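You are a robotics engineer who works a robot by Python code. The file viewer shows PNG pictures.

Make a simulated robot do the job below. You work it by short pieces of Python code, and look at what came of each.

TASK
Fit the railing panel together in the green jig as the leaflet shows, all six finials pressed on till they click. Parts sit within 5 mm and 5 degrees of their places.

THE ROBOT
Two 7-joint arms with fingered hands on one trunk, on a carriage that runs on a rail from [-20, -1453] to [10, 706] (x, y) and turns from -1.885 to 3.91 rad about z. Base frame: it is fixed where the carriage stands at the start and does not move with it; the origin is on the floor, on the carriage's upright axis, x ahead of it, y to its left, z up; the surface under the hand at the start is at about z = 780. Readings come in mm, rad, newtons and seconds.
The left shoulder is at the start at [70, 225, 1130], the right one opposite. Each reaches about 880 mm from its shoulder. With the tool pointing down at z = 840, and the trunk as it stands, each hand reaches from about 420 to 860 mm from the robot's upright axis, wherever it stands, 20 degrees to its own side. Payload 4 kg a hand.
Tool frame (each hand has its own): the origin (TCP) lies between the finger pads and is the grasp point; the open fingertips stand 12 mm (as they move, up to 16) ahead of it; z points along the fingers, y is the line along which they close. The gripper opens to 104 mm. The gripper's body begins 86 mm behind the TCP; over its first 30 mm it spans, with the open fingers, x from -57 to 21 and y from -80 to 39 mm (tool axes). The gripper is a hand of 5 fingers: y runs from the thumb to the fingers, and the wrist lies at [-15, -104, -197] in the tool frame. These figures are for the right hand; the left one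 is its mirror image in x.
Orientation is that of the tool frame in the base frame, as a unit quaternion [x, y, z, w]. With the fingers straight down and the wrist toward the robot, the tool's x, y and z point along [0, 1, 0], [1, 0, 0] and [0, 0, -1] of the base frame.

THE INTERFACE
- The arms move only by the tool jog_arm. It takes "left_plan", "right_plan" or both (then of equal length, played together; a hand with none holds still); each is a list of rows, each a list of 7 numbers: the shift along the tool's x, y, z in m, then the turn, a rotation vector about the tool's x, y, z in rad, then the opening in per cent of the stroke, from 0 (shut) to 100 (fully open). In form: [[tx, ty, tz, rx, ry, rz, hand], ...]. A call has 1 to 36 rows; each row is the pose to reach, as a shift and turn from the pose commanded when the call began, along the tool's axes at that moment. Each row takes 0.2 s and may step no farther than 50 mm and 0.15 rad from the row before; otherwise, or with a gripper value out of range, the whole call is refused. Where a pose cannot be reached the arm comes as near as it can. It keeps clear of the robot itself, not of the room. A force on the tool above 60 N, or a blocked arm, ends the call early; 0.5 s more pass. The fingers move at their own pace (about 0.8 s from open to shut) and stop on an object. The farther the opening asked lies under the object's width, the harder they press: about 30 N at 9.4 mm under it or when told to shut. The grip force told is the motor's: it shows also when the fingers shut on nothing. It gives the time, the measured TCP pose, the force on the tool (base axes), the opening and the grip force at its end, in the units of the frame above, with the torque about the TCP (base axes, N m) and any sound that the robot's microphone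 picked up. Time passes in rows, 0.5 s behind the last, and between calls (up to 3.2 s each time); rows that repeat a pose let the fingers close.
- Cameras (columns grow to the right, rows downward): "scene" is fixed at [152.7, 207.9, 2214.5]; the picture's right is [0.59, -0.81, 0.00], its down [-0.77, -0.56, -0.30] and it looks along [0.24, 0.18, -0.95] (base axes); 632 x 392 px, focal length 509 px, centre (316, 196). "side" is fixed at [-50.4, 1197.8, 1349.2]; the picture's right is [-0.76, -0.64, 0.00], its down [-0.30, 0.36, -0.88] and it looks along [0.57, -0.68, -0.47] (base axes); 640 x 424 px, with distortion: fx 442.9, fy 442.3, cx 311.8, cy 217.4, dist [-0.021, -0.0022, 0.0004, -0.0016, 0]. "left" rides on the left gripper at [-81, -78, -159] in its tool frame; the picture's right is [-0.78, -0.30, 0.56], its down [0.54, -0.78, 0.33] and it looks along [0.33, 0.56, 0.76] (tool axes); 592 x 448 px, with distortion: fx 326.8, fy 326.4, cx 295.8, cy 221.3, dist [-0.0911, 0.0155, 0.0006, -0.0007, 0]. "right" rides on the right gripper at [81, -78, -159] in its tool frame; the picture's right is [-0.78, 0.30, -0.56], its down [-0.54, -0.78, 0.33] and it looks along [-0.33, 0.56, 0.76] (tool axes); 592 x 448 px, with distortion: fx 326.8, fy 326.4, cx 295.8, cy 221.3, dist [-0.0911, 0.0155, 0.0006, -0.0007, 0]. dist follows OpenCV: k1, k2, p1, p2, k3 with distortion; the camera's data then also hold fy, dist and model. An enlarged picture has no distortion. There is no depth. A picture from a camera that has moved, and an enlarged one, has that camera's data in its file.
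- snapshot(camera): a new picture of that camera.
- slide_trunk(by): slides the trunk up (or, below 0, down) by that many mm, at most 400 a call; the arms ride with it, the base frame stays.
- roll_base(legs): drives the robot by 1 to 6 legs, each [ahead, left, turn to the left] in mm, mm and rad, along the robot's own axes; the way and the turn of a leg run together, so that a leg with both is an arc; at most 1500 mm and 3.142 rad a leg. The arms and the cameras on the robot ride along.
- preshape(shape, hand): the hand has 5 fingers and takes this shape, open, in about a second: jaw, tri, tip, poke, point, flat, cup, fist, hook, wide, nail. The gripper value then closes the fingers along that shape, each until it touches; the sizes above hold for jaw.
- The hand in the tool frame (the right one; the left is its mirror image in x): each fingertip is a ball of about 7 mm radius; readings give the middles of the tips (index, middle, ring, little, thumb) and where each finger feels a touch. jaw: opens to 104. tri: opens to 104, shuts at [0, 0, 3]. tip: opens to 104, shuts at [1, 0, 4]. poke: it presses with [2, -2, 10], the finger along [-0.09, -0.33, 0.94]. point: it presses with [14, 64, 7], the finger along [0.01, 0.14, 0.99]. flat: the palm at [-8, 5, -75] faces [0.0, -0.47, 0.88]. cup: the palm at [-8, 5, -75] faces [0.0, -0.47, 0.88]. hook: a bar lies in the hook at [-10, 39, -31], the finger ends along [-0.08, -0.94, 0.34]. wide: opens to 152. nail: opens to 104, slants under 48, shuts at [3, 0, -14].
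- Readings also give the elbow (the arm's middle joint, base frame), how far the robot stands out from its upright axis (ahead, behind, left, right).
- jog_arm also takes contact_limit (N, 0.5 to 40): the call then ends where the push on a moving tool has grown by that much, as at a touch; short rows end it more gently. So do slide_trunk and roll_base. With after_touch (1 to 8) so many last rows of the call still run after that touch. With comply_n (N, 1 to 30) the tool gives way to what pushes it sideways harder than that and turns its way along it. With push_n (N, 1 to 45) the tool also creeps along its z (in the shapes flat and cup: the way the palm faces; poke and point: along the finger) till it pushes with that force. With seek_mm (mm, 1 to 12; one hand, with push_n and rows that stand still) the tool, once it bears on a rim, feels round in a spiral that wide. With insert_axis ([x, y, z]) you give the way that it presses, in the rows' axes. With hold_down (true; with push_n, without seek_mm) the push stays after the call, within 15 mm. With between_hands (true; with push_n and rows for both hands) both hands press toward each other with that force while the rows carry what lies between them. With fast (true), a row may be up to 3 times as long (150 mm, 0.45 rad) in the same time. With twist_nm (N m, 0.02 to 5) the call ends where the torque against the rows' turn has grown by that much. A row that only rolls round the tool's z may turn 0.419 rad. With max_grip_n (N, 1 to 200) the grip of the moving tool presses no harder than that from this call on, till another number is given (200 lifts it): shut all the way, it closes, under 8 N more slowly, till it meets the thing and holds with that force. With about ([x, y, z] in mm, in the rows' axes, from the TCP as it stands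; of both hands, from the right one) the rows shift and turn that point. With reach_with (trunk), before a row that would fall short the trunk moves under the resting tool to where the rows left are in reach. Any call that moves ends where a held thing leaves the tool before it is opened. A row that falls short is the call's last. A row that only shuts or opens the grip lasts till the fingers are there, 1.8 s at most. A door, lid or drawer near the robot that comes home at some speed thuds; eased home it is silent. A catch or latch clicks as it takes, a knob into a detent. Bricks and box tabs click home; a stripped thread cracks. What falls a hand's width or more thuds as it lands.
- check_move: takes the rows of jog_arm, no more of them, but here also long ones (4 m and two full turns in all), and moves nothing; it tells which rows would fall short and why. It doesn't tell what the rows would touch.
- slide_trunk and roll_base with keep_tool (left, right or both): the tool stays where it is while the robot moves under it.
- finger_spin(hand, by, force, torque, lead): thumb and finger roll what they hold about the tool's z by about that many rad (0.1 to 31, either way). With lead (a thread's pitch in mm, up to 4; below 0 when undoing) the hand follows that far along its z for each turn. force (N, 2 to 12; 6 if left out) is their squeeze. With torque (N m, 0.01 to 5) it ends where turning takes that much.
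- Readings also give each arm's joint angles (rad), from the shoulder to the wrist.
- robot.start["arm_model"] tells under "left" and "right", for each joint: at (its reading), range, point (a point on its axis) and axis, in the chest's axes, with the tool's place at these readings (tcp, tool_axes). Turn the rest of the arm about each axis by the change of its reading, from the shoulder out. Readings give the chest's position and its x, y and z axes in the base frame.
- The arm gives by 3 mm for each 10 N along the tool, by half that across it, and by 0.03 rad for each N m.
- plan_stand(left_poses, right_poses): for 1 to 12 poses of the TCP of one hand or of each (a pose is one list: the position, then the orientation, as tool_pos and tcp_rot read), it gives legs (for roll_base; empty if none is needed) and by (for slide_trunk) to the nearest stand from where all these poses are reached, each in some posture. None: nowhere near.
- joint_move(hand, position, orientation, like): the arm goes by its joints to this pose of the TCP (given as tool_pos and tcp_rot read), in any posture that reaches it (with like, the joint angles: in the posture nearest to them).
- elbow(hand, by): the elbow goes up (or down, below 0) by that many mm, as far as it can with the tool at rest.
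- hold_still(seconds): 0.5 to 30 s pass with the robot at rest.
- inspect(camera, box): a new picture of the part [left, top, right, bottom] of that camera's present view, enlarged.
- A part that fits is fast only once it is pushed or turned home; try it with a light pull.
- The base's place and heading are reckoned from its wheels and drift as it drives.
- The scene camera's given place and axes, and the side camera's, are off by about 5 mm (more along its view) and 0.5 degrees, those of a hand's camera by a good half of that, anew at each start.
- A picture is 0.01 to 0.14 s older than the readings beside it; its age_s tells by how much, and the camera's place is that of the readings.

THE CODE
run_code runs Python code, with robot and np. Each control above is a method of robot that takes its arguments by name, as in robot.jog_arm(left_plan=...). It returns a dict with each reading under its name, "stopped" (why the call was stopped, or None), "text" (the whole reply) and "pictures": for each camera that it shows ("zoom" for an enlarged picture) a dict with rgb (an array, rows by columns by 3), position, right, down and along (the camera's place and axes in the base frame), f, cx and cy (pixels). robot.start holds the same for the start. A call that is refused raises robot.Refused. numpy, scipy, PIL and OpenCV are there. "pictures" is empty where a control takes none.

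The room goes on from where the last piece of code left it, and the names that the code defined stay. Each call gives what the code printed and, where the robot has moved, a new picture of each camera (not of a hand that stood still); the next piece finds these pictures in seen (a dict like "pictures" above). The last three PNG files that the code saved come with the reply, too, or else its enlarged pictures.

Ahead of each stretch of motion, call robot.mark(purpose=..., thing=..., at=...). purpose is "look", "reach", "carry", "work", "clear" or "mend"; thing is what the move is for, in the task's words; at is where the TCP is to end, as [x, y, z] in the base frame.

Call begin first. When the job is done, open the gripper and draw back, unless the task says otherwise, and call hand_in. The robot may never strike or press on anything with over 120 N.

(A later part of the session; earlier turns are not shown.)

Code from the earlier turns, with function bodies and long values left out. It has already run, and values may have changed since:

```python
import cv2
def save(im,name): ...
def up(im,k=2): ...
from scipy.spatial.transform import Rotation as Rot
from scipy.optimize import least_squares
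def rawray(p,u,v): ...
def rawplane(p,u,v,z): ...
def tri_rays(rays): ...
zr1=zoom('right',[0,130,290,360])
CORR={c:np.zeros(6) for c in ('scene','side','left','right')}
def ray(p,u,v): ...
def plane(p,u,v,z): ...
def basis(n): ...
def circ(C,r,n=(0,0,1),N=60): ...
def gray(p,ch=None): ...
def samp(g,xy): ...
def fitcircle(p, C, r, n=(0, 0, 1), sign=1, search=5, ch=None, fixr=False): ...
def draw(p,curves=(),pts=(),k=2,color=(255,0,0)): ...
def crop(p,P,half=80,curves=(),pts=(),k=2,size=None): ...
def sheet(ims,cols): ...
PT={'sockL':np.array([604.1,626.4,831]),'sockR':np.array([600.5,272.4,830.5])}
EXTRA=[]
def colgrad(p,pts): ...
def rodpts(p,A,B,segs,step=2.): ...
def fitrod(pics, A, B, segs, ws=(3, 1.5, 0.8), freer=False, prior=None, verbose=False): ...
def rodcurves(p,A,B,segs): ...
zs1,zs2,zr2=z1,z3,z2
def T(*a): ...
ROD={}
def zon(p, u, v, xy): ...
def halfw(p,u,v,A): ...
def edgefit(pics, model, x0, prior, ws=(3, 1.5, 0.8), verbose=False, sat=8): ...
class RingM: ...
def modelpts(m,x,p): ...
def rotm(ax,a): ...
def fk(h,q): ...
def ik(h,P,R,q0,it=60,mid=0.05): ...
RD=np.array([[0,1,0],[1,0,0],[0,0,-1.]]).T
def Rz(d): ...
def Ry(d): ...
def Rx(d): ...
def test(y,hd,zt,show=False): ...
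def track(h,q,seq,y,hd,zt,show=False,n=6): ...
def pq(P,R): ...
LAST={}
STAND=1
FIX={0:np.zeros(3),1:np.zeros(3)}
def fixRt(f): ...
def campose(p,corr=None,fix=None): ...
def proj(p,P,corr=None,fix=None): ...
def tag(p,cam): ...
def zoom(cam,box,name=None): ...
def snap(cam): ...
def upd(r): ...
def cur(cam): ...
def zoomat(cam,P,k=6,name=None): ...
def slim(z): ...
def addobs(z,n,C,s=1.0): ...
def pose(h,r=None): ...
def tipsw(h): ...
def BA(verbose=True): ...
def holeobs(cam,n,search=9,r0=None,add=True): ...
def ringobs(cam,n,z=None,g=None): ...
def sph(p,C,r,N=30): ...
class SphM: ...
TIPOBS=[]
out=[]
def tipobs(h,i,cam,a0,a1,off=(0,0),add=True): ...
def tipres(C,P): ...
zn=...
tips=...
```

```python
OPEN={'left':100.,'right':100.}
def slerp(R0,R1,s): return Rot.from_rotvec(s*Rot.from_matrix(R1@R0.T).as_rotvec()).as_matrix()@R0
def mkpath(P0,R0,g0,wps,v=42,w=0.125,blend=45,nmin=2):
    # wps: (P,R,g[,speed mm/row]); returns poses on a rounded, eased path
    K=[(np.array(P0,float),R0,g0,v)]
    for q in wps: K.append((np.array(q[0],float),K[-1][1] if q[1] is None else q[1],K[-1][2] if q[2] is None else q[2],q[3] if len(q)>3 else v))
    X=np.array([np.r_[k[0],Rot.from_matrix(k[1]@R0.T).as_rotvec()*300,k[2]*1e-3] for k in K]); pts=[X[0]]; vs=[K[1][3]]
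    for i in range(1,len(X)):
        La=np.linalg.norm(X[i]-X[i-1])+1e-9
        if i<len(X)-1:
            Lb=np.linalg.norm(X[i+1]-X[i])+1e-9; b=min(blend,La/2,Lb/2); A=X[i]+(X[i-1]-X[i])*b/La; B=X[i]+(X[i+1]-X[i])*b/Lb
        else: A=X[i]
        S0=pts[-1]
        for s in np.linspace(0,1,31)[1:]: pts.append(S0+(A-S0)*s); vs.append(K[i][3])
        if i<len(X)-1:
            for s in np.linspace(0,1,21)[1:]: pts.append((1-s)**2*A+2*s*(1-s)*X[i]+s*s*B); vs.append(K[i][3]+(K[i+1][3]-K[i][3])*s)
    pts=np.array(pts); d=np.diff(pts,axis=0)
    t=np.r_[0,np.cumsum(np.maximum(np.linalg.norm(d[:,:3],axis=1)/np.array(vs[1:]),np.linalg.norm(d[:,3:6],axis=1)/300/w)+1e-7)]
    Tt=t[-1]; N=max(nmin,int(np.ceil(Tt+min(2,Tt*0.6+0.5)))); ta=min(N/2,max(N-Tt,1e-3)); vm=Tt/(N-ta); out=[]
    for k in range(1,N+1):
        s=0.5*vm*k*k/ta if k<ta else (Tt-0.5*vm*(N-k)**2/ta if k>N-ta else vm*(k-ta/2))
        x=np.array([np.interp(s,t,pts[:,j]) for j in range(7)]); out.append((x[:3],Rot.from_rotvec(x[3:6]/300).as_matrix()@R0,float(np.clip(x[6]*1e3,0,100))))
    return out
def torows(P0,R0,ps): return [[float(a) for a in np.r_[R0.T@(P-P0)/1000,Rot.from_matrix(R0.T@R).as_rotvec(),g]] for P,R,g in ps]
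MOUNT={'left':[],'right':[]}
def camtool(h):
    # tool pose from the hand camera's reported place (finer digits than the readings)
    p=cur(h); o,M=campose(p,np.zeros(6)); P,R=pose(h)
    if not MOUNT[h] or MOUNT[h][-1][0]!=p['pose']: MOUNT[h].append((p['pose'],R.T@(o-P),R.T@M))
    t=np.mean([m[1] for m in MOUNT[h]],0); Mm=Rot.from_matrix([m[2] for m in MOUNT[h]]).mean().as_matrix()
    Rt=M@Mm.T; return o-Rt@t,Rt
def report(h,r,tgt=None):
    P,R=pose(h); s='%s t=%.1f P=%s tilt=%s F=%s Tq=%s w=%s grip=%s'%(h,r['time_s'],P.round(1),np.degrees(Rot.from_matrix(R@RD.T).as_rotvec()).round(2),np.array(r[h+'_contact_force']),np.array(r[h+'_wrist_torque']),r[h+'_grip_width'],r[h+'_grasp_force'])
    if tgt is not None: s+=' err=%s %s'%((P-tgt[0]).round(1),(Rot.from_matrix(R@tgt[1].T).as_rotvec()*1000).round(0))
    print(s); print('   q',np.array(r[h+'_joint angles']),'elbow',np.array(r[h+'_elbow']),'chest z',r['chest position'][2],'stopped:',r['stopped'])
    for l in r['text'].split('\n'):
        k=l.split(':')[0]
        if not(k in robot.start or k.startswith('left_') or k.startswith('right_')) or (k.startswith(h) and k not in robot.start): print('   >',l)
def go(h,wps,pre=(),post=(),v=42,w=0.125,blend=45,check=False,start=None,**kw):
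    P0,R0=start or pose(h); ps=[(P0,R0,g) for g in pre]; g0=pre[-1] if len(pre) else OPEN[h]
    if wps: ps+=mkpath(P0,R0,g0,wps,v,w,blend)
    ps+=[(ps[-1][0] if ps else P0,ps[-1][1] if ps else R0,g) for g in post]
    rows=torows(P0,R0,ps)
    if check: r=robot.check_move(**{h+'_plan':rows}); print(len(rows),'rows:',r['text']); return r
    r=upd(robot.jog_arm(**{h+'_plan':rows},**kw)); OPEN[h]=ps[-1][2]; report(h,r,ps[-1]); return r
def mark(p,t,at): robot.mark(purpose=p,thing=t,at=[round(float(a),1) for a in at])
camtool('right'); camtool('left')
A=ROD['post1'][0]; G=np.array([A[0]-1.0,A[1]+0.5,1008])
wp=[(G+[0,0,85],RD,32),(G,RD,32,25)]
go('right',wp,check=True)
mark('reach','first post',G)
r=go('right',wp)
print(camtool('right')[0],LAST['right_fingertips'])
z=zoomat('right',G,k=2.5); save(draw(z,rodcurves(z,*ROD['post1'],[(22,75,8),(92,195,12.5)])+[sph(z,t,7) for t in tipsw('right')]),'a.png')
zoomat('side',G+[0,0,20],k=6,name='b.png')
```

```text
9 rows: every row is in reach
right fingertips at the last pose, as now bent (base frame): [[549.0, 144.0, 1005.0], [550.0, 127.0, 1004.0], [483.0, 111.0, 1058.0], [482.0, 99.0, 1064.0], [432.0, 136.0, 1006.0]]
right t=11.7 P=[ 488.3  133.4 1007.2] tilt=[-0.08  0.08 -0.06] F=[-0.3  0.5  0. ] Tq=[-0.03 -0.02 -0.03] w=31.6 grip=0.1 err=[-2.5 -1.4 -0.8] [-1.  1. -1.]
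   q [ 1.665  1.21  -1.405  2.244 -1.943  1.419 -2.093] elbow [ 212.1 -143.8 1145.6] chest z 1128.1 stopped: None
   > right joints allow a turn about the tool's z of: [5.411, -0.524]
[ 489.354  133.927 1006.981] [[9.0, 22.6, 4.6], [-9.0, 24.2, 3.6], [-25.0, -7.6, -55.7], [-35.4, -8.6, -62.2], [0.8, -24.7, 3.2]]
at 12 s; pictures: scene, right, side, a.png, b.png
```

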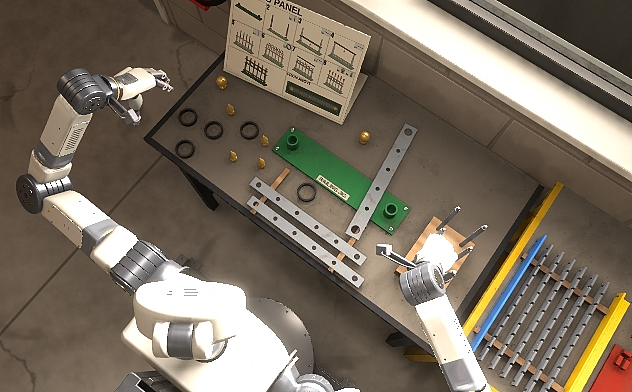

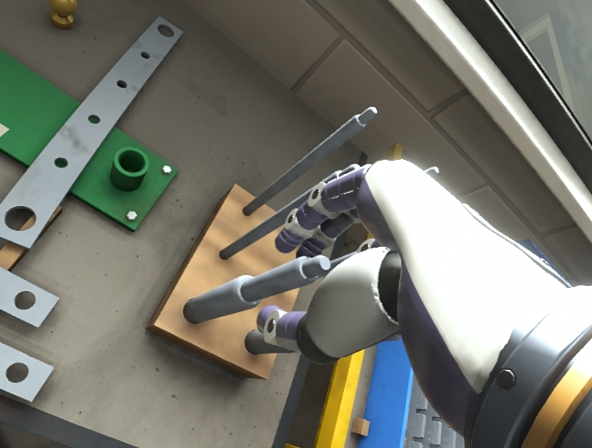

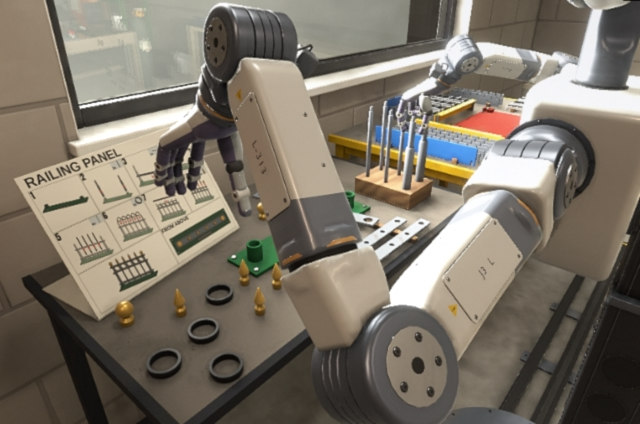

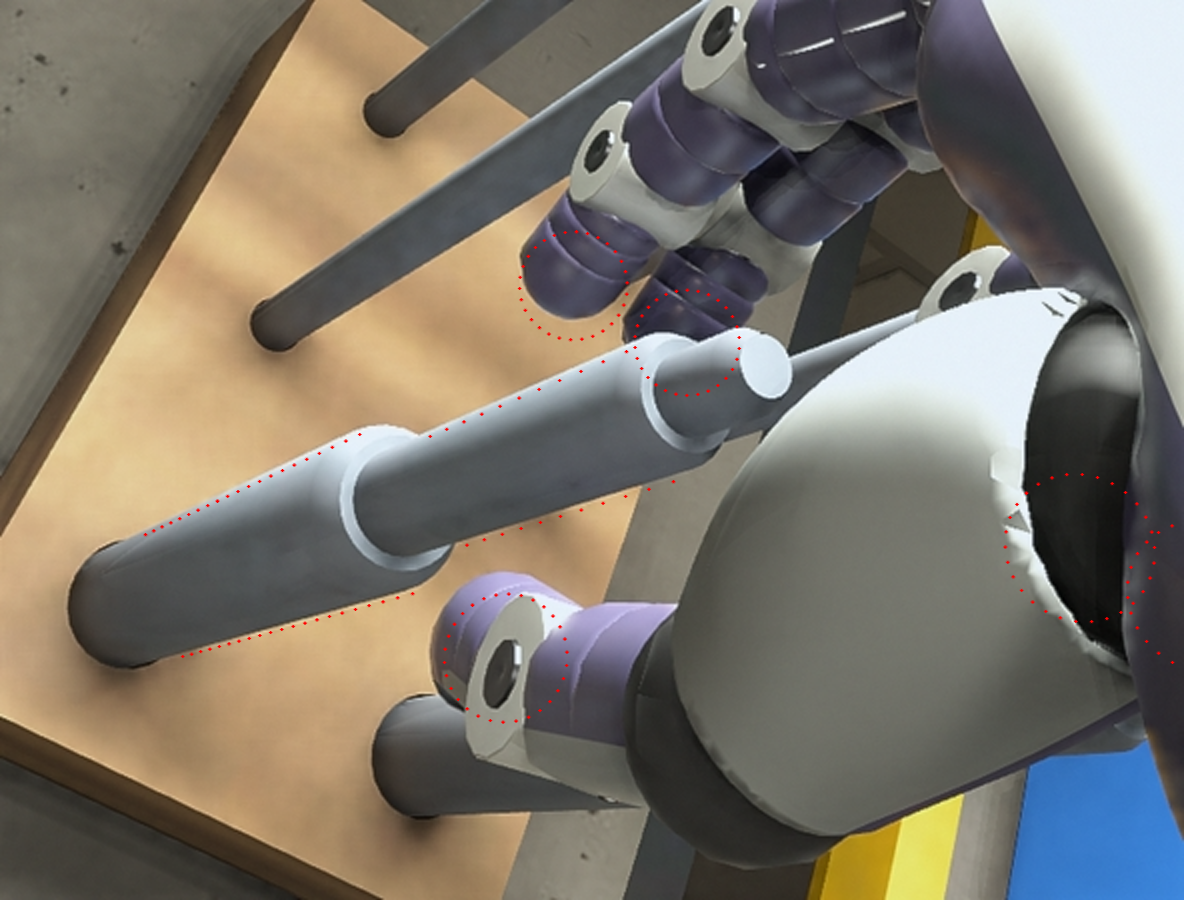

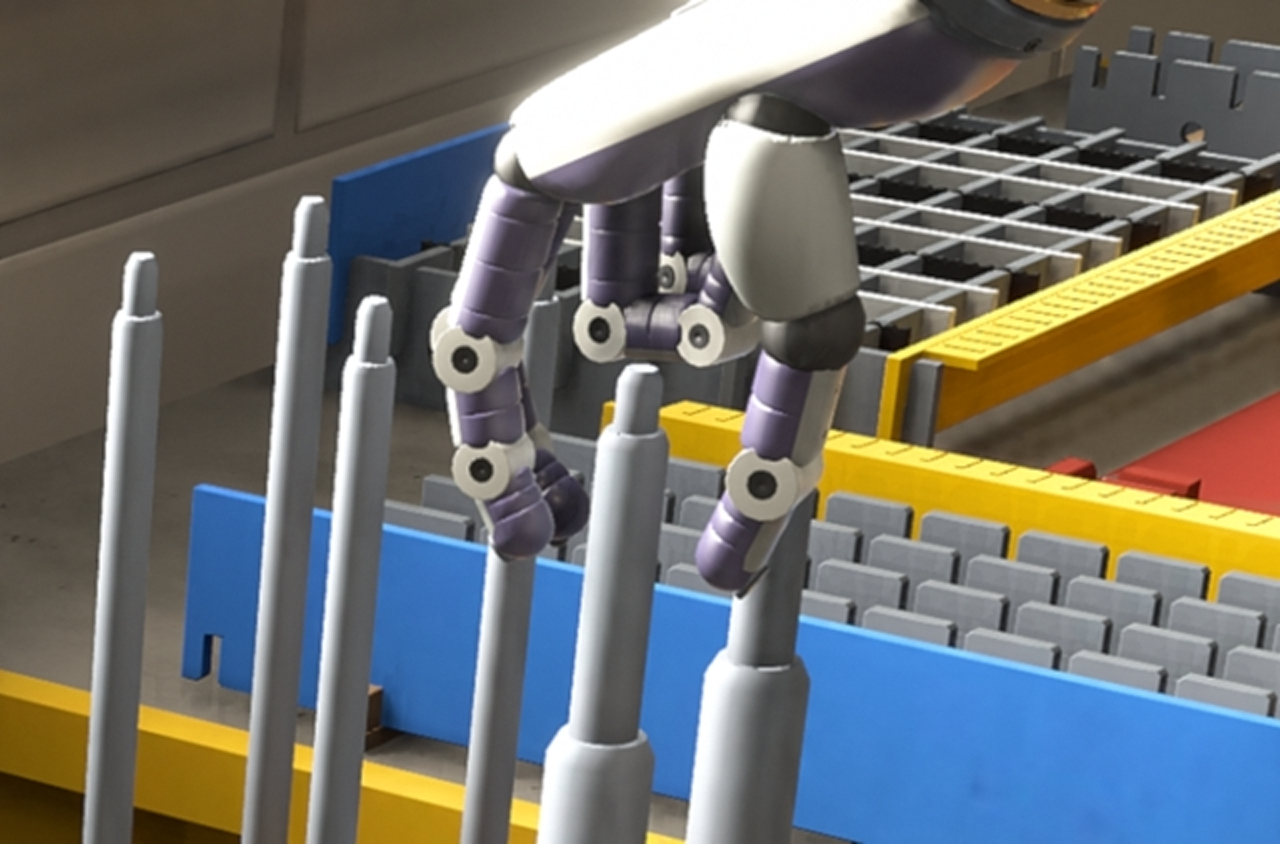

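```python
RAD={}
def rad0(n): return RAD.get(n,13.6 if n[0]=='s' else (12.62 if n in('B0','B5') else 8.27 if n[1] in '05' else 6.3))
TRUE={'left':[],'right':[]}
def locate(h,holes=(),rods=(),rings=(),show=None,keep=True):
    p0=cur(h); dq=p0['dq']; obs=[]; ims=[]
    for n in holes:
        z=zoomat(h,PT[n],k=3.5)
        if z is None: continue
        C,r,e=fitcircle(z,PT[n],rad0(n),search=4,ch=1 if n[0]=='s' else 0); ims.append(crop(z,C,90,[circ(C,r,N=24)],size=150))
        if e<0.22 and abs(r-rad0(n))<0.4: obs.append((z,PT[n],proj(z,C),None,n))
        else: print('  drop',n,round(r,2),round(e,2))
    for n in rings:
        z=zoomat(h,PT[n],k=3)
        if z is None: continue
        m=RingM([0,0,1]); x=edgefit([z],m,np.r_[PT[n],0,0,28.1,23.42,6.9],[5,5,1e-3,1e-5,1e-5,.01,.01,.01],ws=(2.3,2,1.2,.8),sat=3)
        ims.append(crop(z,x[:3],150,[modelpts(m,x,z)],size=150)); obs.append((z,PT[n],proj(z,x[:3]),None,n))
    for n,segs in rods:
        A,B=ROD[n]; u=(B-A)/np.linalg.norm(B-A); t0,t1=segs[0][0],segs[-1][1]; z=zoomat(h,A+u*(t0+t1)/2,k=2.2)
        if z is None: continue
        A2,B2,_=fitrod([z],A,B,segs); u2=(B2-A2)/np.linalg.norm(B2-A2); d=proj(z,A2+u2*t1)-proj(z,A2+u2*t0); nn=np.array([-d[1],d[0]])/np.linalg.norm(d)
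        ims.append(crop(z,A+u*(t0+t1)/2,200,rodcurves(z,A2,B2,segs),size=150))
        for t in(t0,t1): obs.append((z,A+u*t,proj(z,A2+u2*t),nn,n))
    def res(x,pr=True):
        r=[]
        for z,P,uv,nn,n in obs:
            e=(proj(z,P,CORR[h]+x)-uv)*np.linalg.norm(P-z['position'])/z['f']/0.13
            r.append(e if nn is None else [e@nn])
        return np.concatenate(r+([x/[.6,.6,.6,.0013,.0013,.0013]] if pr else []))
    f=least_squares(res,np.zeros(6),x_scale=[1,1,1,.002,.002,.002],loss='soft_l1',f_scale=2); dq[:]=f.x
    print('  locate dq',np.r_[dq[:3],dq[3:]*1000].round(1),'rms',np.sqrt(np.mean(res(f.x,False)**2)).round(2),'n',len(obs))
    o,M=campose(p0); P,R=pose(h)
    if keep and(not TRUE[h] or TRUE[h][-1][0]!=p0['pose']): TRUE[h].append((p0['pose'],R.T@(o-P),R.T@M))
    if show and ims: save(sheet(ims,min(8,len(ims))),show)
    return tool(h)
def mount(h):
    camtool(h)
    t0=np.array([80.7 if h=='right' else -80.7,-78.2,-158.8]); t=(np.sum([m[1] for m in MOUNT[h]],0)+4*t0)/(len(MOUNT[h])+4)
    Mm=Rot.from_matrix([m[2] for m in MOUNT[h]]).mean().as_matrix(); c=CORR[h]
    return t+Mm@c[:3],Mm@Rot.from_rotvec(c[3:]).as_matrix()
def tool(h):
    t,Mm=mount(h); o,M=campose(cur(h)); R=M@Mm.T; P=o-R@t
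    if not np.any(cur(h)['dq']): P=(P+pose(h)[0])/2
    return P,R
def tiltof(R,R0=RD): return np.degrees(Rot.from_matrix(R@R0.T).as_rotvec()).round(2)
POSTSEG=[(22,75,8),(92,195,12.5)]
P,R=locate('right',['sockR','B0','B1','B2','B3','B4','B5','M0','T0'],[('post1',POSTSEG),('bar1',[(22,195,6)])],show='a.png')
print(P,tiltof(R),'post in tool',R.T@(ROD['post1'][0]-P),TRUE['right'][-1][1],mount('right')[0])
z=zoomat('right',G,k=3.5); save(draw(z,rodcurves(z,*ROD['post1'],POSTSEG)+[sph(z,P+R@t,7) for t in np.array(LAST['right_fingertips'])]),'b.png')
```

```text
drop B5 12.45 0.22
  locate dq [ 0.5  0.6  0.1 -0.4  0.   0.2] rms 0.64 n 12
[ 489.665  133.567 1007.837] [-0.11  0.13 -0.06] post in tool [  0.73    2.048 -32.957] [  79.932  -78.114 -161.12 ] [  79.71   -79.633 -160.446]
at 12 s; pictures: a.png, b.png
```

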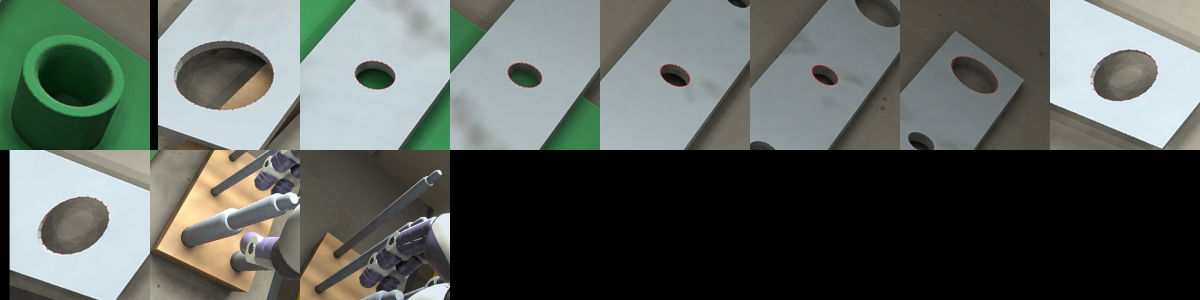

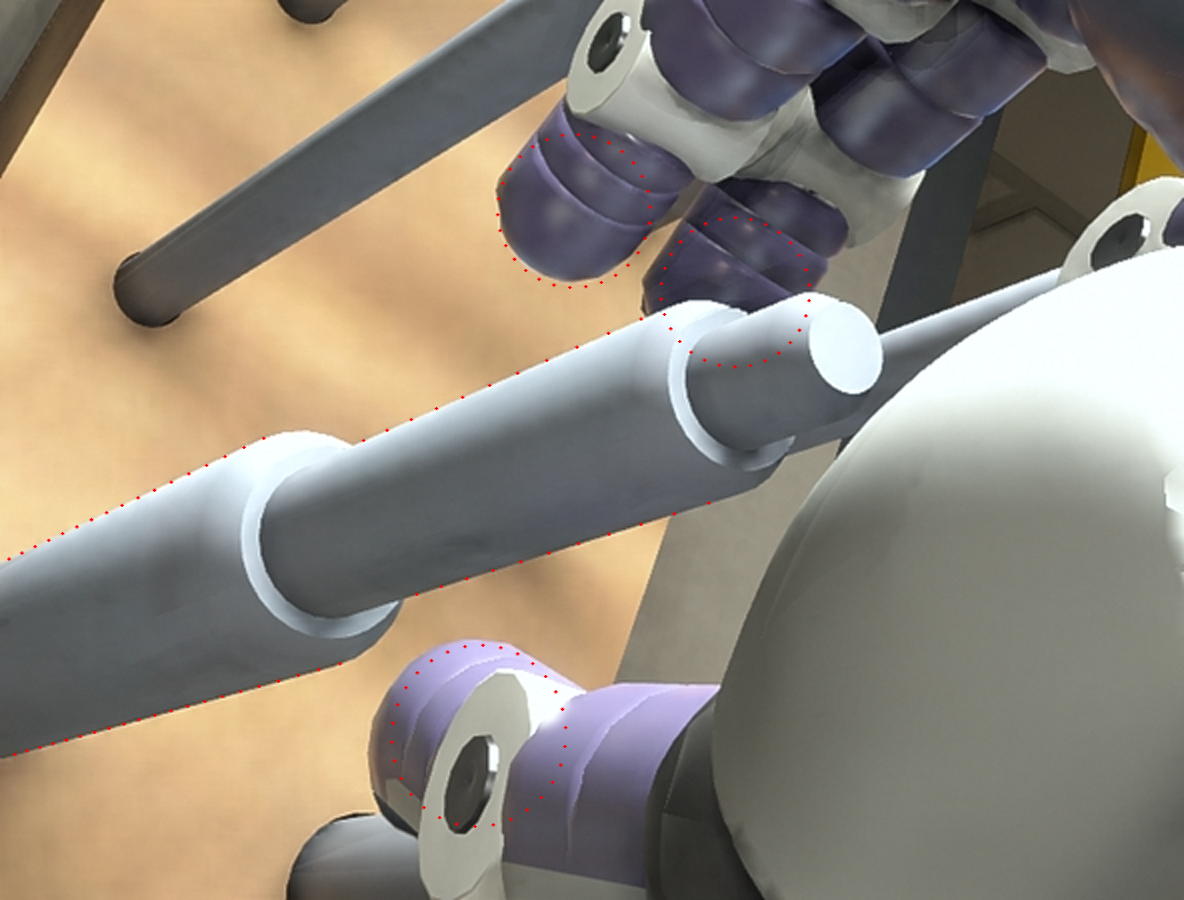

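```python
P0,R0=tool('right')
r=go('right',[(P0+[0.5,0.6,0],R0,25)],post=[0,0],start=(P0,R0))
print(r['text'])
P,R=locate('right',['sockR','B0','B1','B2','B3','M0','T0'],[('bar1',[(22,195,6)])])
pics=[zoomat('right',G-[0,0,60],k=2.5),zoomat('side',G-[0,0,70],k=4)]
A,B,_=fitrod(pics,*ROD['post1'],POSTSEG,verbose=True,prior=[.3]*4); print(A,B,P,tiltof(R))
save(draw(pics[0],rodcurves(pics[0],A,B,POSTSEG)),'a.png'); zoomat('side',G+[0,0,20],k=6,name='b.png')
```

```text
right t=13.7 P=[ 490.6  134.9 1007.4] tilt=[-0.08 -0.08 -0.06] F=[0.2 0.  0.4] Tq=[-0.03 -0.13 -0.02] w=7.5 grip=29.9 err=[ 0.4  0.8 -0.4] [ 0. -4.  0.]
   q [ 1.665  1.204 -1.403  2.243 -1.943  1.421 -2.091] elbow [ 214.9 -143.7 1144.9] chest z 1128.1 stopped: None
   > right_mean force: [0.5, -0.06, 0.3]
   > right_touch: [[4.0, 3.6, 2.2], [-8.7, 10.6, 4.7], -, -, [-3.1, -3.4, 1.6]]
   > right joints allow a turn about the tool's z of: [5.411, -0.524]
time_s: 13.7
left_tool_pos: [389.5, 873.6, 1101.4]
left_tcp_rot: [0.707, 0.707, 0.0, 0.001]
left_contact_force: [0.8, -0.4, -0.9]
left_mean force: [0.35, 0.15, 0.11]
left_wrist_torque: [0.02, -0.01, -0.03]
left_grip_width: 103.8
left_grasp_force: 0.0
left_shape: jaw
left_fingertips: [[-6.2, 57.5, 3.6], [10.7, 59.0, 3.8], [28.0, 59.7, -0.6], [43.2, 56.5, -19.0], [0.2, -58.3, 1.4]]
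left_joint angles: [-0.148, 1.335, 0.956, 2.025, 1.487, -1.775, 0.264]
left_elbow: [76.5, 951.2, 1065.8]
right_tool_pos: [490.4, 135.8, 1007.4]
right_tcp_rot: [0.708, 0.707, 0.0, 0.001]
right_contact_force: [0.2, 0.0, 0.4]
right_mean force: [0.5, -0.06, 0.3]
right_wrist_torque: [-0.03, -0.13, -0.02]
right_grip_width: 7.5
right_grasp_force: 29.9
right_shape: tri
right_fingertips: [[7.9, 2.9, 1.7], [-10.1, 14.5, 4.1], [-24.8, -7.7, -59.6], [-35.8, -8.0, -64.5], [-2.9, -8.2, 1.4]]
right_touch: [[4.0, 3.6, 2.2], [-8.7, 10.6, 4.7], -, -, [-3.1, -3.4, 1.6]]
right_joint angles: [1.665, 1.204, -1.403, 2.243, -1.943, 1.421, -2.091]
right_elbow: [214.9, -143.7, 1144.9]
right joints allow a turn about the tool's z of: [5.411, -0.524]
trunk travel left (down, up): [-623.0, 317.0]
robot x, y, heading: [5.4, 390.7, -0.003]
stands out: [539.0, 228.0, 624.0, 2067.0]
chest position: [6.4, 392.5, 1128.1]
chest axes: [[1.0, -0.0001, -0.0001], [0.0001, 1.0, 0.0], [0.0001, 0.0, 1.0]]
  locate dq [-0.1 -0.6 -0.2 -1.8  1.   0.3] rms 0.75 n 9
  n [(147, 0.06), (141, 0.17)]
[ 495.094  131.239 1040.8  ] [492.317 133.341 840.785] [ 490.915  134.69  1008.802] [-0.11  0.01 -0.08]
at 14 s; pictures: scene, right, side, a.png, b.png
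```

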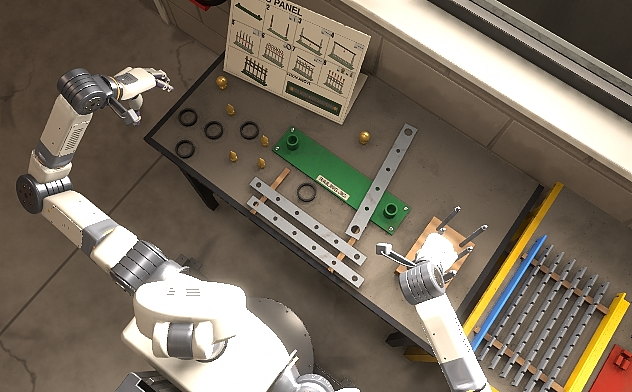

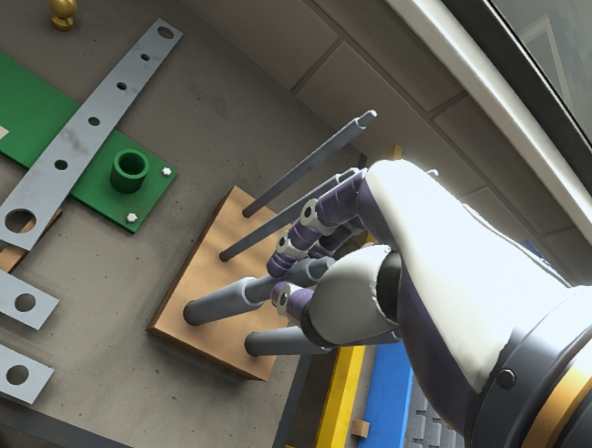

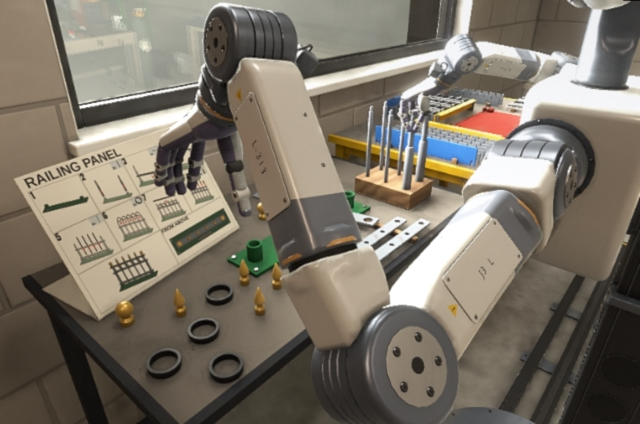

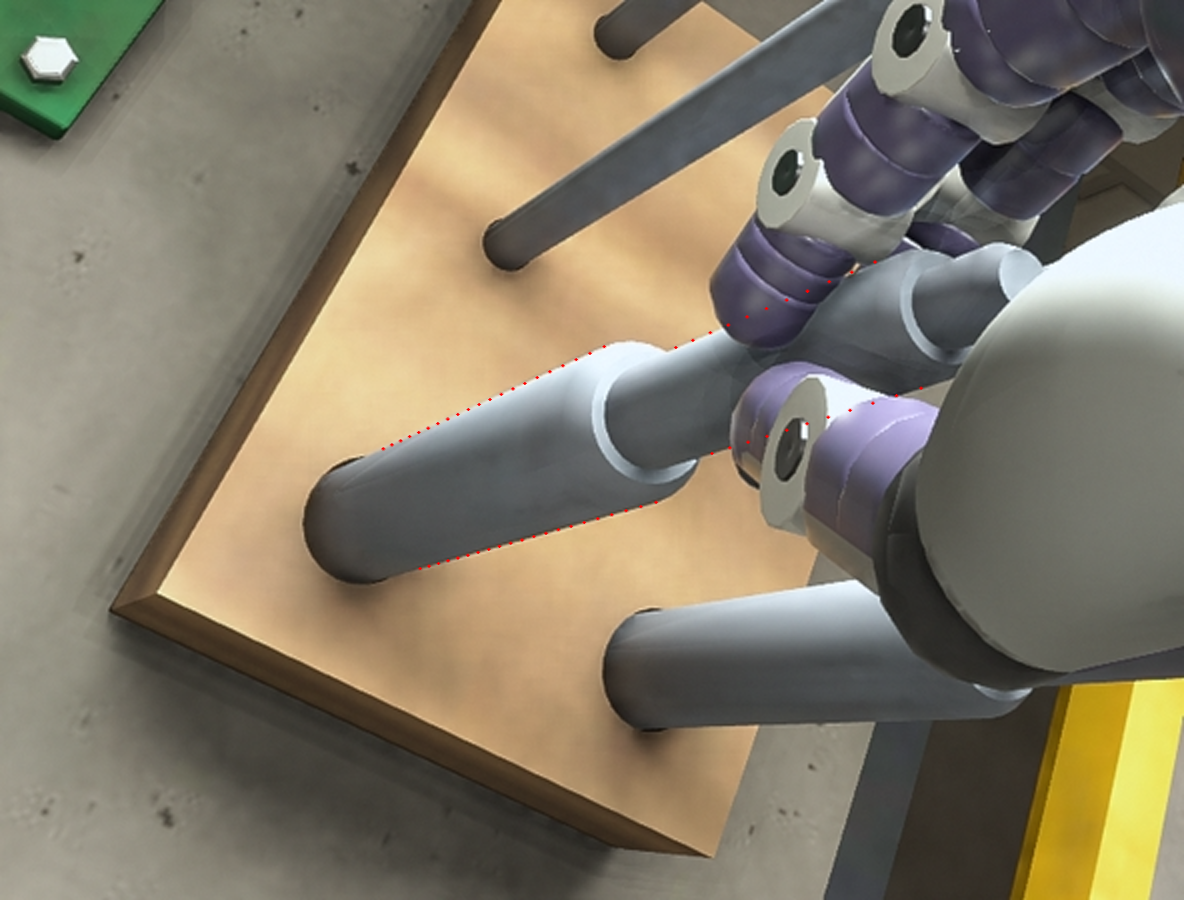

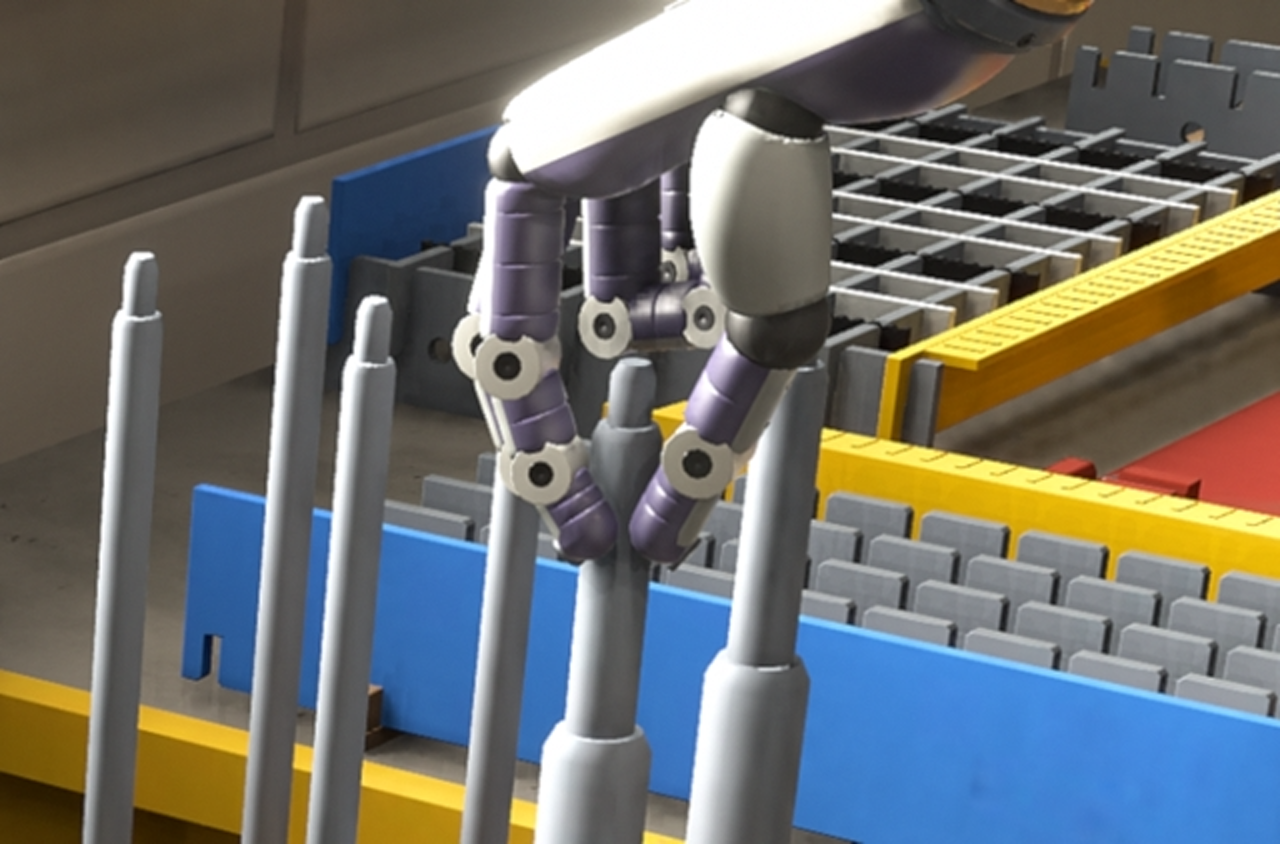

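```python
def align(u,tgt=(0,0,-1)):
    u=u/np.linalg.norm(u); c=np.cross(u,tgt); s=np.linalg.norm(c); return rotm(c/s,np.arcsin(s)) if s>1e-9 else np.eye(3)
P0,R0=tool('right')
u=(B-A)/np.linalg.norm(B-A); HB=R0.T@(A+u*258-P0); HU=R0.T@u; print('bottom in tool',HB,HU)
def placepose(bottom,yaw,HB,HU,base=RD):
    R=Rz(yaw)@base; R=align(R@HU)@R; return np.array(bottom,float)-R@HB,R
for yaw in(0,20):
    Pt,Rt=placepose(PT['sockL']+[0,0,20],yaw,HB,HU)
    wp=[(P0+[0,0,100],R0,0,22),(Pt+[-8,-25,22],Rt,0),(Pt,Rt,0,25)]
    go('right',wp,start=(P0,R0),check=True,blend=35)
```

```text
bottom in tool [ -0.297   0.622 225.963] [ 0.012 -0.014  1.   ]
19 rows: right hand would fall short: row 17, 18, 19 (row 17: the arm would meet the robot's body; short by 6.0 mm and 0.0 rad; no clear posture reaches the last pose from here; it does with the tool turned by [0.262, 0.0, 0.0] rad about the base axes; with reach_with the robot looks for a place from which the rows are in reach)
right fingertips at the last pose, as now bent (base frame): [[602.0, 637.0, 1075.0], [613.0, 618.0, 1073.0], [591.0, 605.0, 1137.0], [590.0, 594.0, 1142.0], [591.0, 627.0, 1076.0]]
19 rows: every row is in reach
right fingertips at the last pose, as now bent (base frame): [[598.0, 636.0, 1075.0], [615.0, 622.0, 1073.0], [599.0, 602.0, 1137.0], [602.0, 592.0, 1142.0], [591.0, 623.0, 1076.0]]
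at 14 s; pictures: scene, side
```

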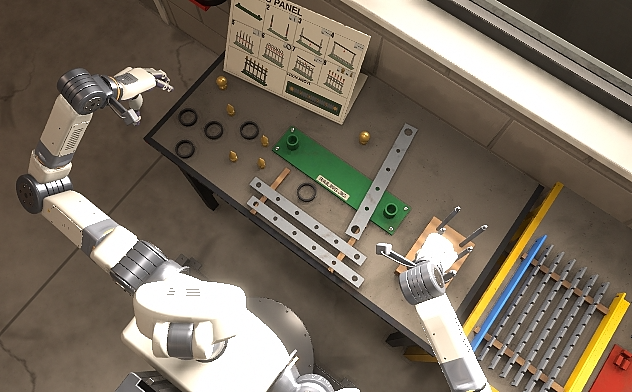

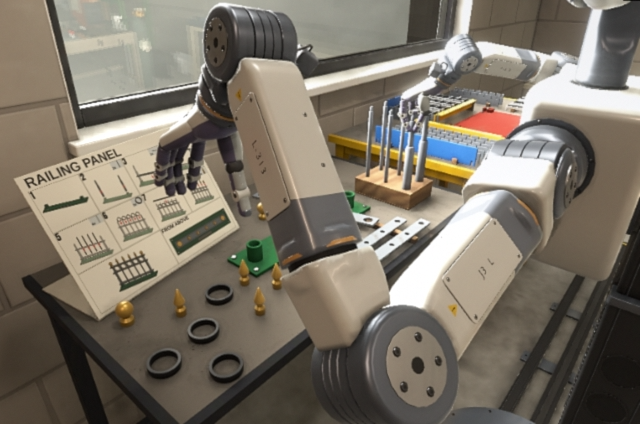

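```python
Pt,Rt=placepose(PT['sockL']+[0,0,16],30,HB,HU)
wp=[(P0+[0,0,100],R0,0,20),(Pt+[-8,-25,26],Rt,0,38),(Pt,Rt,0,20)]
c=go('right',wp+[(Pt-[0,0,60],Rt,0)],start=(P0,R0),check=True,blend=35)
if 'every row' in c['text']:
    mark('carry','first post',Pt-[0,0,58])
    r=go('right',wp,start=(P0,R0),blend=35); print(LAST['right_fingertips'])
    zoomat('right',PT['sockL']+[0,0,60],k=2.5,name='a.png'); zoomat('side',PT['sockL']+[0,0,50],k=4,name='b.png'); zoomat('left',PT['sockL']+[0,0,40],k=3,name='c.png')
```

```text
22 rows: every row is in reach
right fingertips at the last pose, as now bent (base frame): [[596.0, 636.0, 1011.0], [616.0, 625.0, 1009.0], [603.0, 602.0, 1073.0], [608.0, 592.0, 1078.0], [592.0, 622.0, 1012.0]]
right t=18.4 P=[ 598.2  624.7 1071.5] tilt=[-0.16 -1.15 29.77] F=[ 0.2 -0.2 -4. ] Tq=[ 0.01 -0.01 -0.02] w=6.3 grip=30.4 err=[-0.  -0.9 -0.5] [ 6. -2. -4.]
   q [ 1.859 -0.244 -1.532  0.965 -1.77   1.206 -2.379] elbow [ 385.8  269.  1222.6] chest z 1126.2 stopped: None
   > right_touch: [[3.7, 5.0, -1.1], [-8.0, 13.6, 5.1], -, -, [-1.0, -0.2, 0.6]]
   > right joints allow a turn about the tool's z of: [0.349, -0.349]
[[8.4, 0.6, 1.1], [-9.7, 15.2, 4.6], [-24.9, -3.7, -65.7], [-36.6, -4.6, -70.7], [0.4, -5.3, 0.8]]
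at 18 s; pictures: scene, right, side, a.png, b.png, c.png
```

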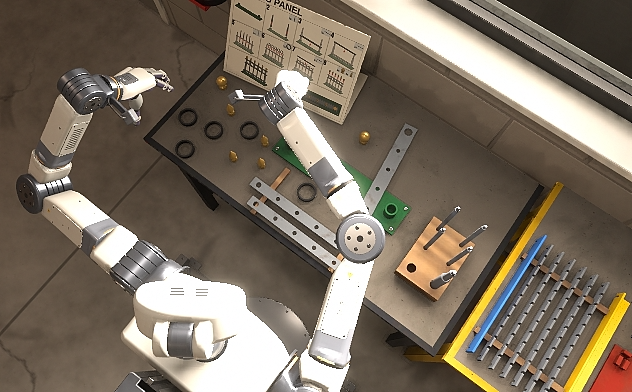

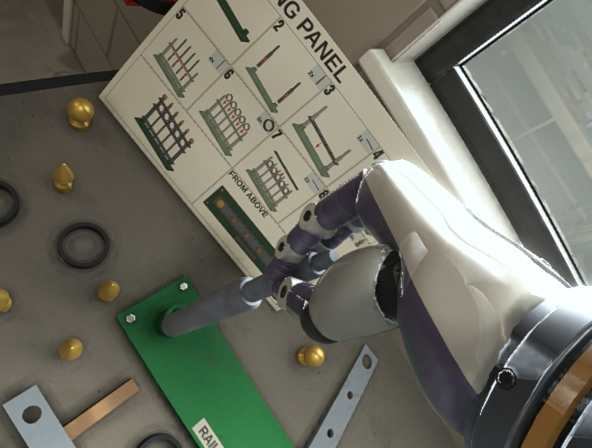

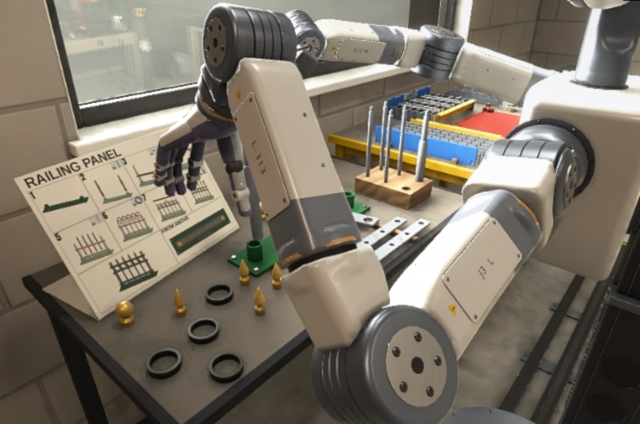

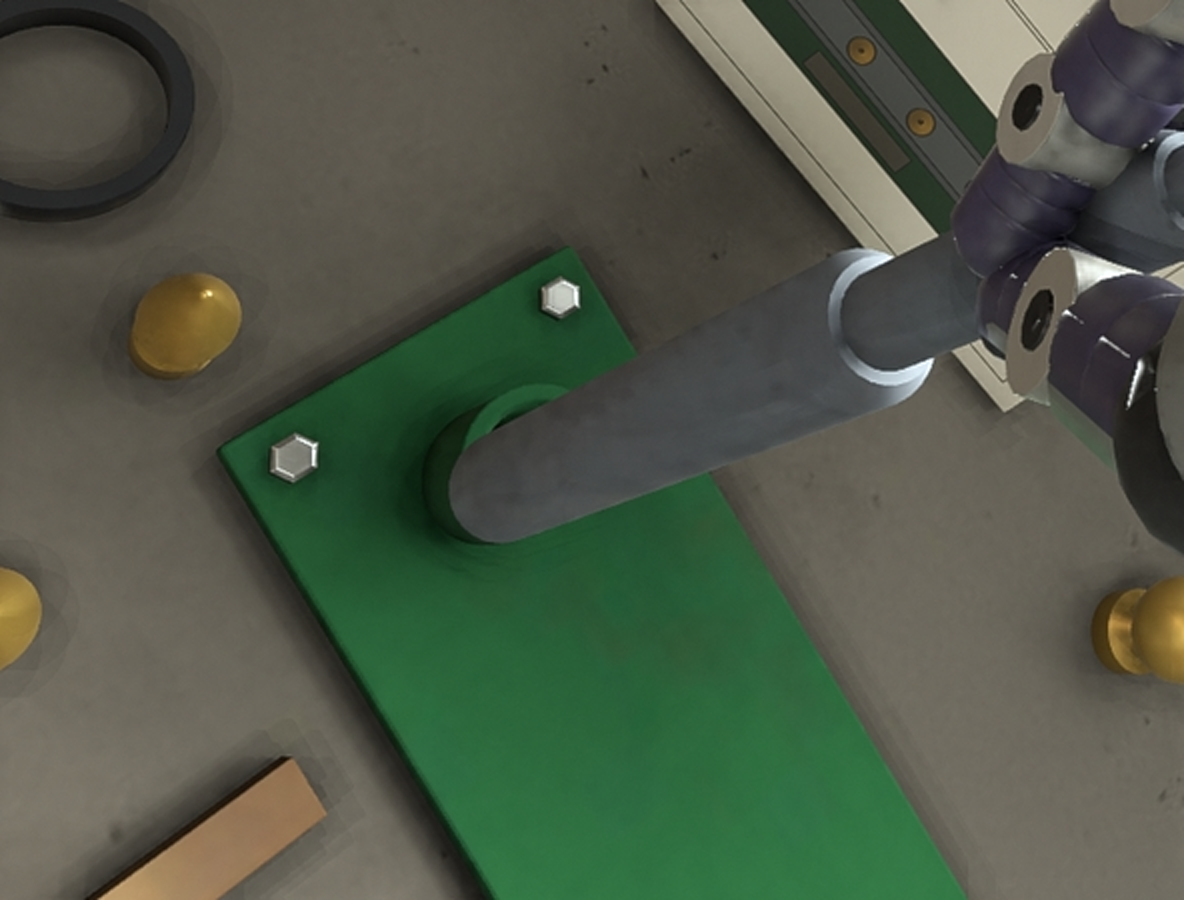

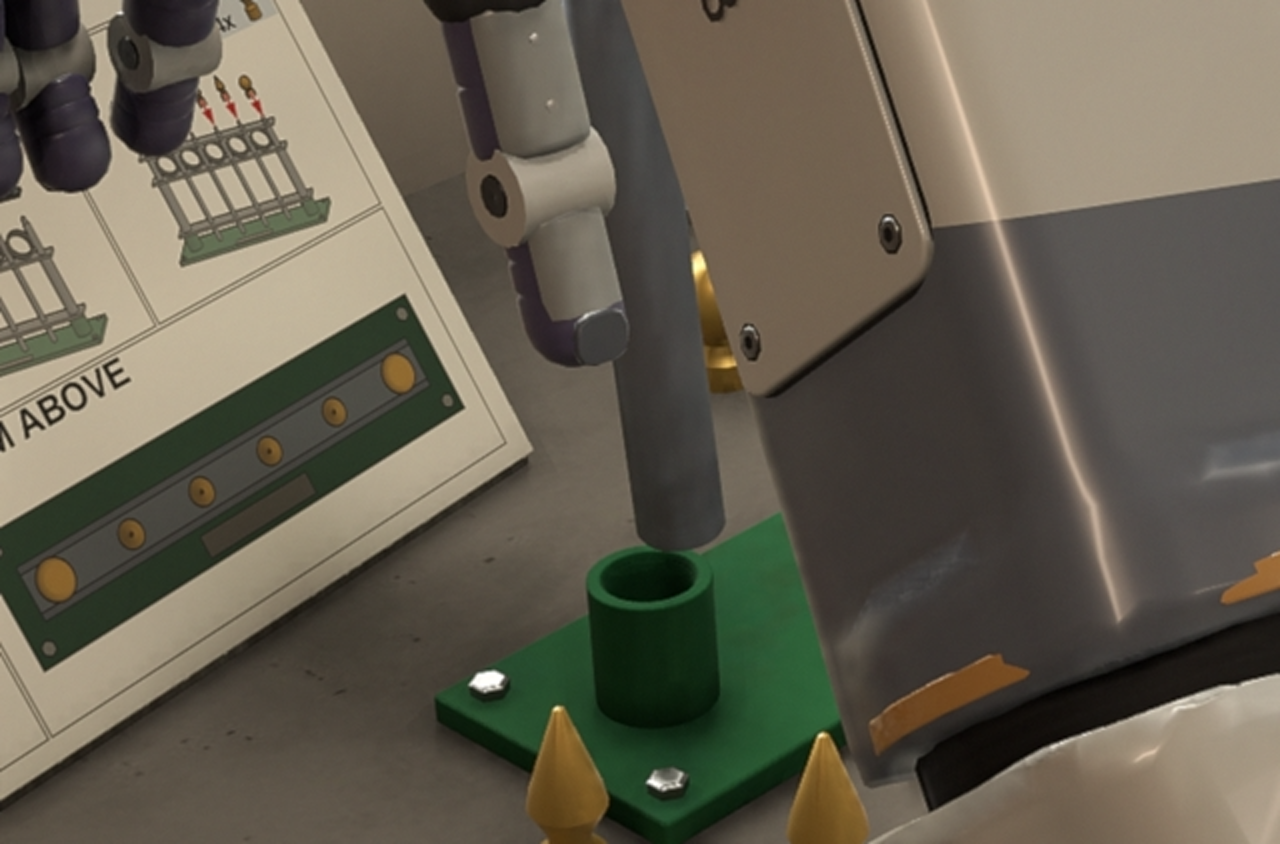

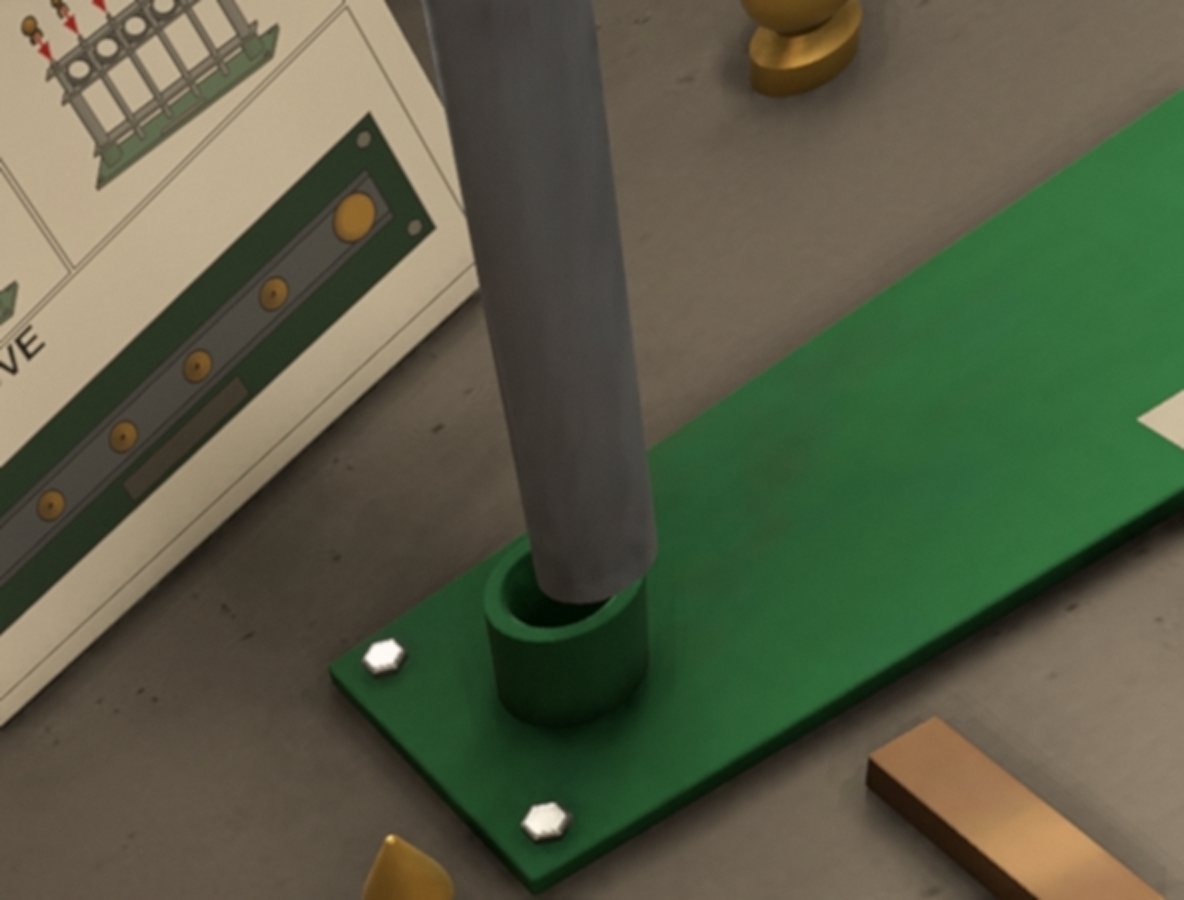

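```python
class RevM:
    # x: base point (3), tilt (2) ; axis points up from the base. segs: (h0,h1,r0,r1) silhouettes; rims: (h,r,mode) mode 'near','far','all'
    def __init__(s,segs,rims,u0=(0,0,1),mask=None):
        s.segs,s.rims=segs,rims; s.u0=np.array(u0,float); s.mask=mask
        s.a,s.b=(np.array([1.,0,0]),np.array([0,1.,0])) if abs(s.u0[2])>.9 else basis(u0)
    def axis(s,x): u=s.u0+x[3]*s.a+x[4]*s.b; return u/np.linalg.norm(u)
    def __call__(s,x,o):
        u=s.axis(x); C=x[:3]; v=o-C; e=v-u*(v@u); D=np.linalg.norm(e); e/=D; f=np.cross(u,e); ho=v@u; Ps=[];Ts=[];Us=[];Hs=[]
        for h0,h1,r0,r1 in s.segs:
            n=max(3,int((h1-h0)/(2 if h1-h0>30 else 0.7))); h=np.linspace(h0,h1,n); r=np.linspace(r0,r1,n); k=(r1-r0)/(h1-h0)
            c=(r0+k*(ho-h0))/D; ok=abs(c)<0.95; c=np.clip(c,-.95,.95)
            for sg in(1,-1):
                rad=c*e+sg*np.sqrt(1-c*c)*f; Ps.append(C+h[:,None]*u+r[:,None]*rad); Ts.append(np.tile((u+k*rad)/np.hypot(1,k),(n,1))); Us.append(np.full(n,ok)); Hs.append(h)
        for h,r,mode in s.rims:
            t=np.radians({'near':np.arange(-66,67,4),'far':np.arange(114,247,4),'all':np.arange(0,360,6),'wide':np.arange(-100,101,4)}[mode]); rad=np.outer(np.cos(t),e)+np.outer(np.sin(t),f)
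            Ps.append(C+h*u+r*rad); Ts.append(np.cross(u,rad)); Us.append(np.ones(len(t),bool)); Hs.append(np.full(len(t),h))
        P=np.vstack(Ps); s._t=np.vstack(Ts); N=np.cross(s._t,o-P); N/=np.linalg.norm(N,axis=1)[:,None]; U=np.concatenate(Us)
        if s.mask: U=U&s.mask(o,np.concatenate(Hs),P)
        return P,N,U
    def tan(s,x,o): s(x,o); return s._t
def overlay(m,x,pics,name='a.png',half=None,size=600,cols=2,at=None):
    ims=[]
    for p in pics:
        im=draw(p,[modelpts(m,x,p)]) if half is None else crop(p,x[:3] if at is None else at,half,[modelpts(m,x,p)])
        ims.append(cv2.resize(im,(size,int(size*(0.72 if half is None else 1))),interpolation=cv2.INTER_AREA))
    save(sheet(ims,cols),name)
print(locate('right',['M5','M4'],rings=['r3','r2'],show='c.png')[0])
print(locate('left',['M5'],rings=['r1','r2','r3','r4'])[0])
S0=PT['sockL']
pics=[zoomat('right',S0+[0,0,100],k=2.7),zoomat('side',S0+[0,0,50],k=6),zoomat('left',S0+[0,0,70],k=3)]
sidepos=campose(pics[1])[0]
mpost=RevM([(5,160,12.5,12.5),(178,200,8,8)],[(3,12.5,'near'),(172,8,'near')],mask=lambda o,h,P:(h<60) if np.linalg.norm(o-sidepos)<1 else np.ones(len(h),bool))
g=tri_rays([ray(pics[1],*proj(pics[1],S0)+[20,-40]),ray(pics[0],*proj(pics[0],S0))])[0]
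x=np.r_[S0+[-8,-6,16],0.04,0.02]
x=edgefit(pics,mpost,x,[10,10,10,.1,.1],ws=(5,4,2.5,1.5,.8),verbose=True); print(x,x[:3]-S0)
overlay(mpost,x,pics,size=800)
```

```text
locate dq [ 0.5  0.1 -1.2 -0.5 -0.1 -0.1] rms 0.39 n 2
[ 597.246  624.812 1073.635]
  locate dq [ 0.4  0.2 -0.1 -0.6  1.  -0.4] rms 0.2 n 5
[ 390.016  873.735 1101.285]
    right 271 0.1    side 79 0.12    left 178 0.37
[587.358 624.911 848.493   0.08    0.004] [-15.644   0.177  18.415]
at 18 s; pictures: c.png, a.png
```

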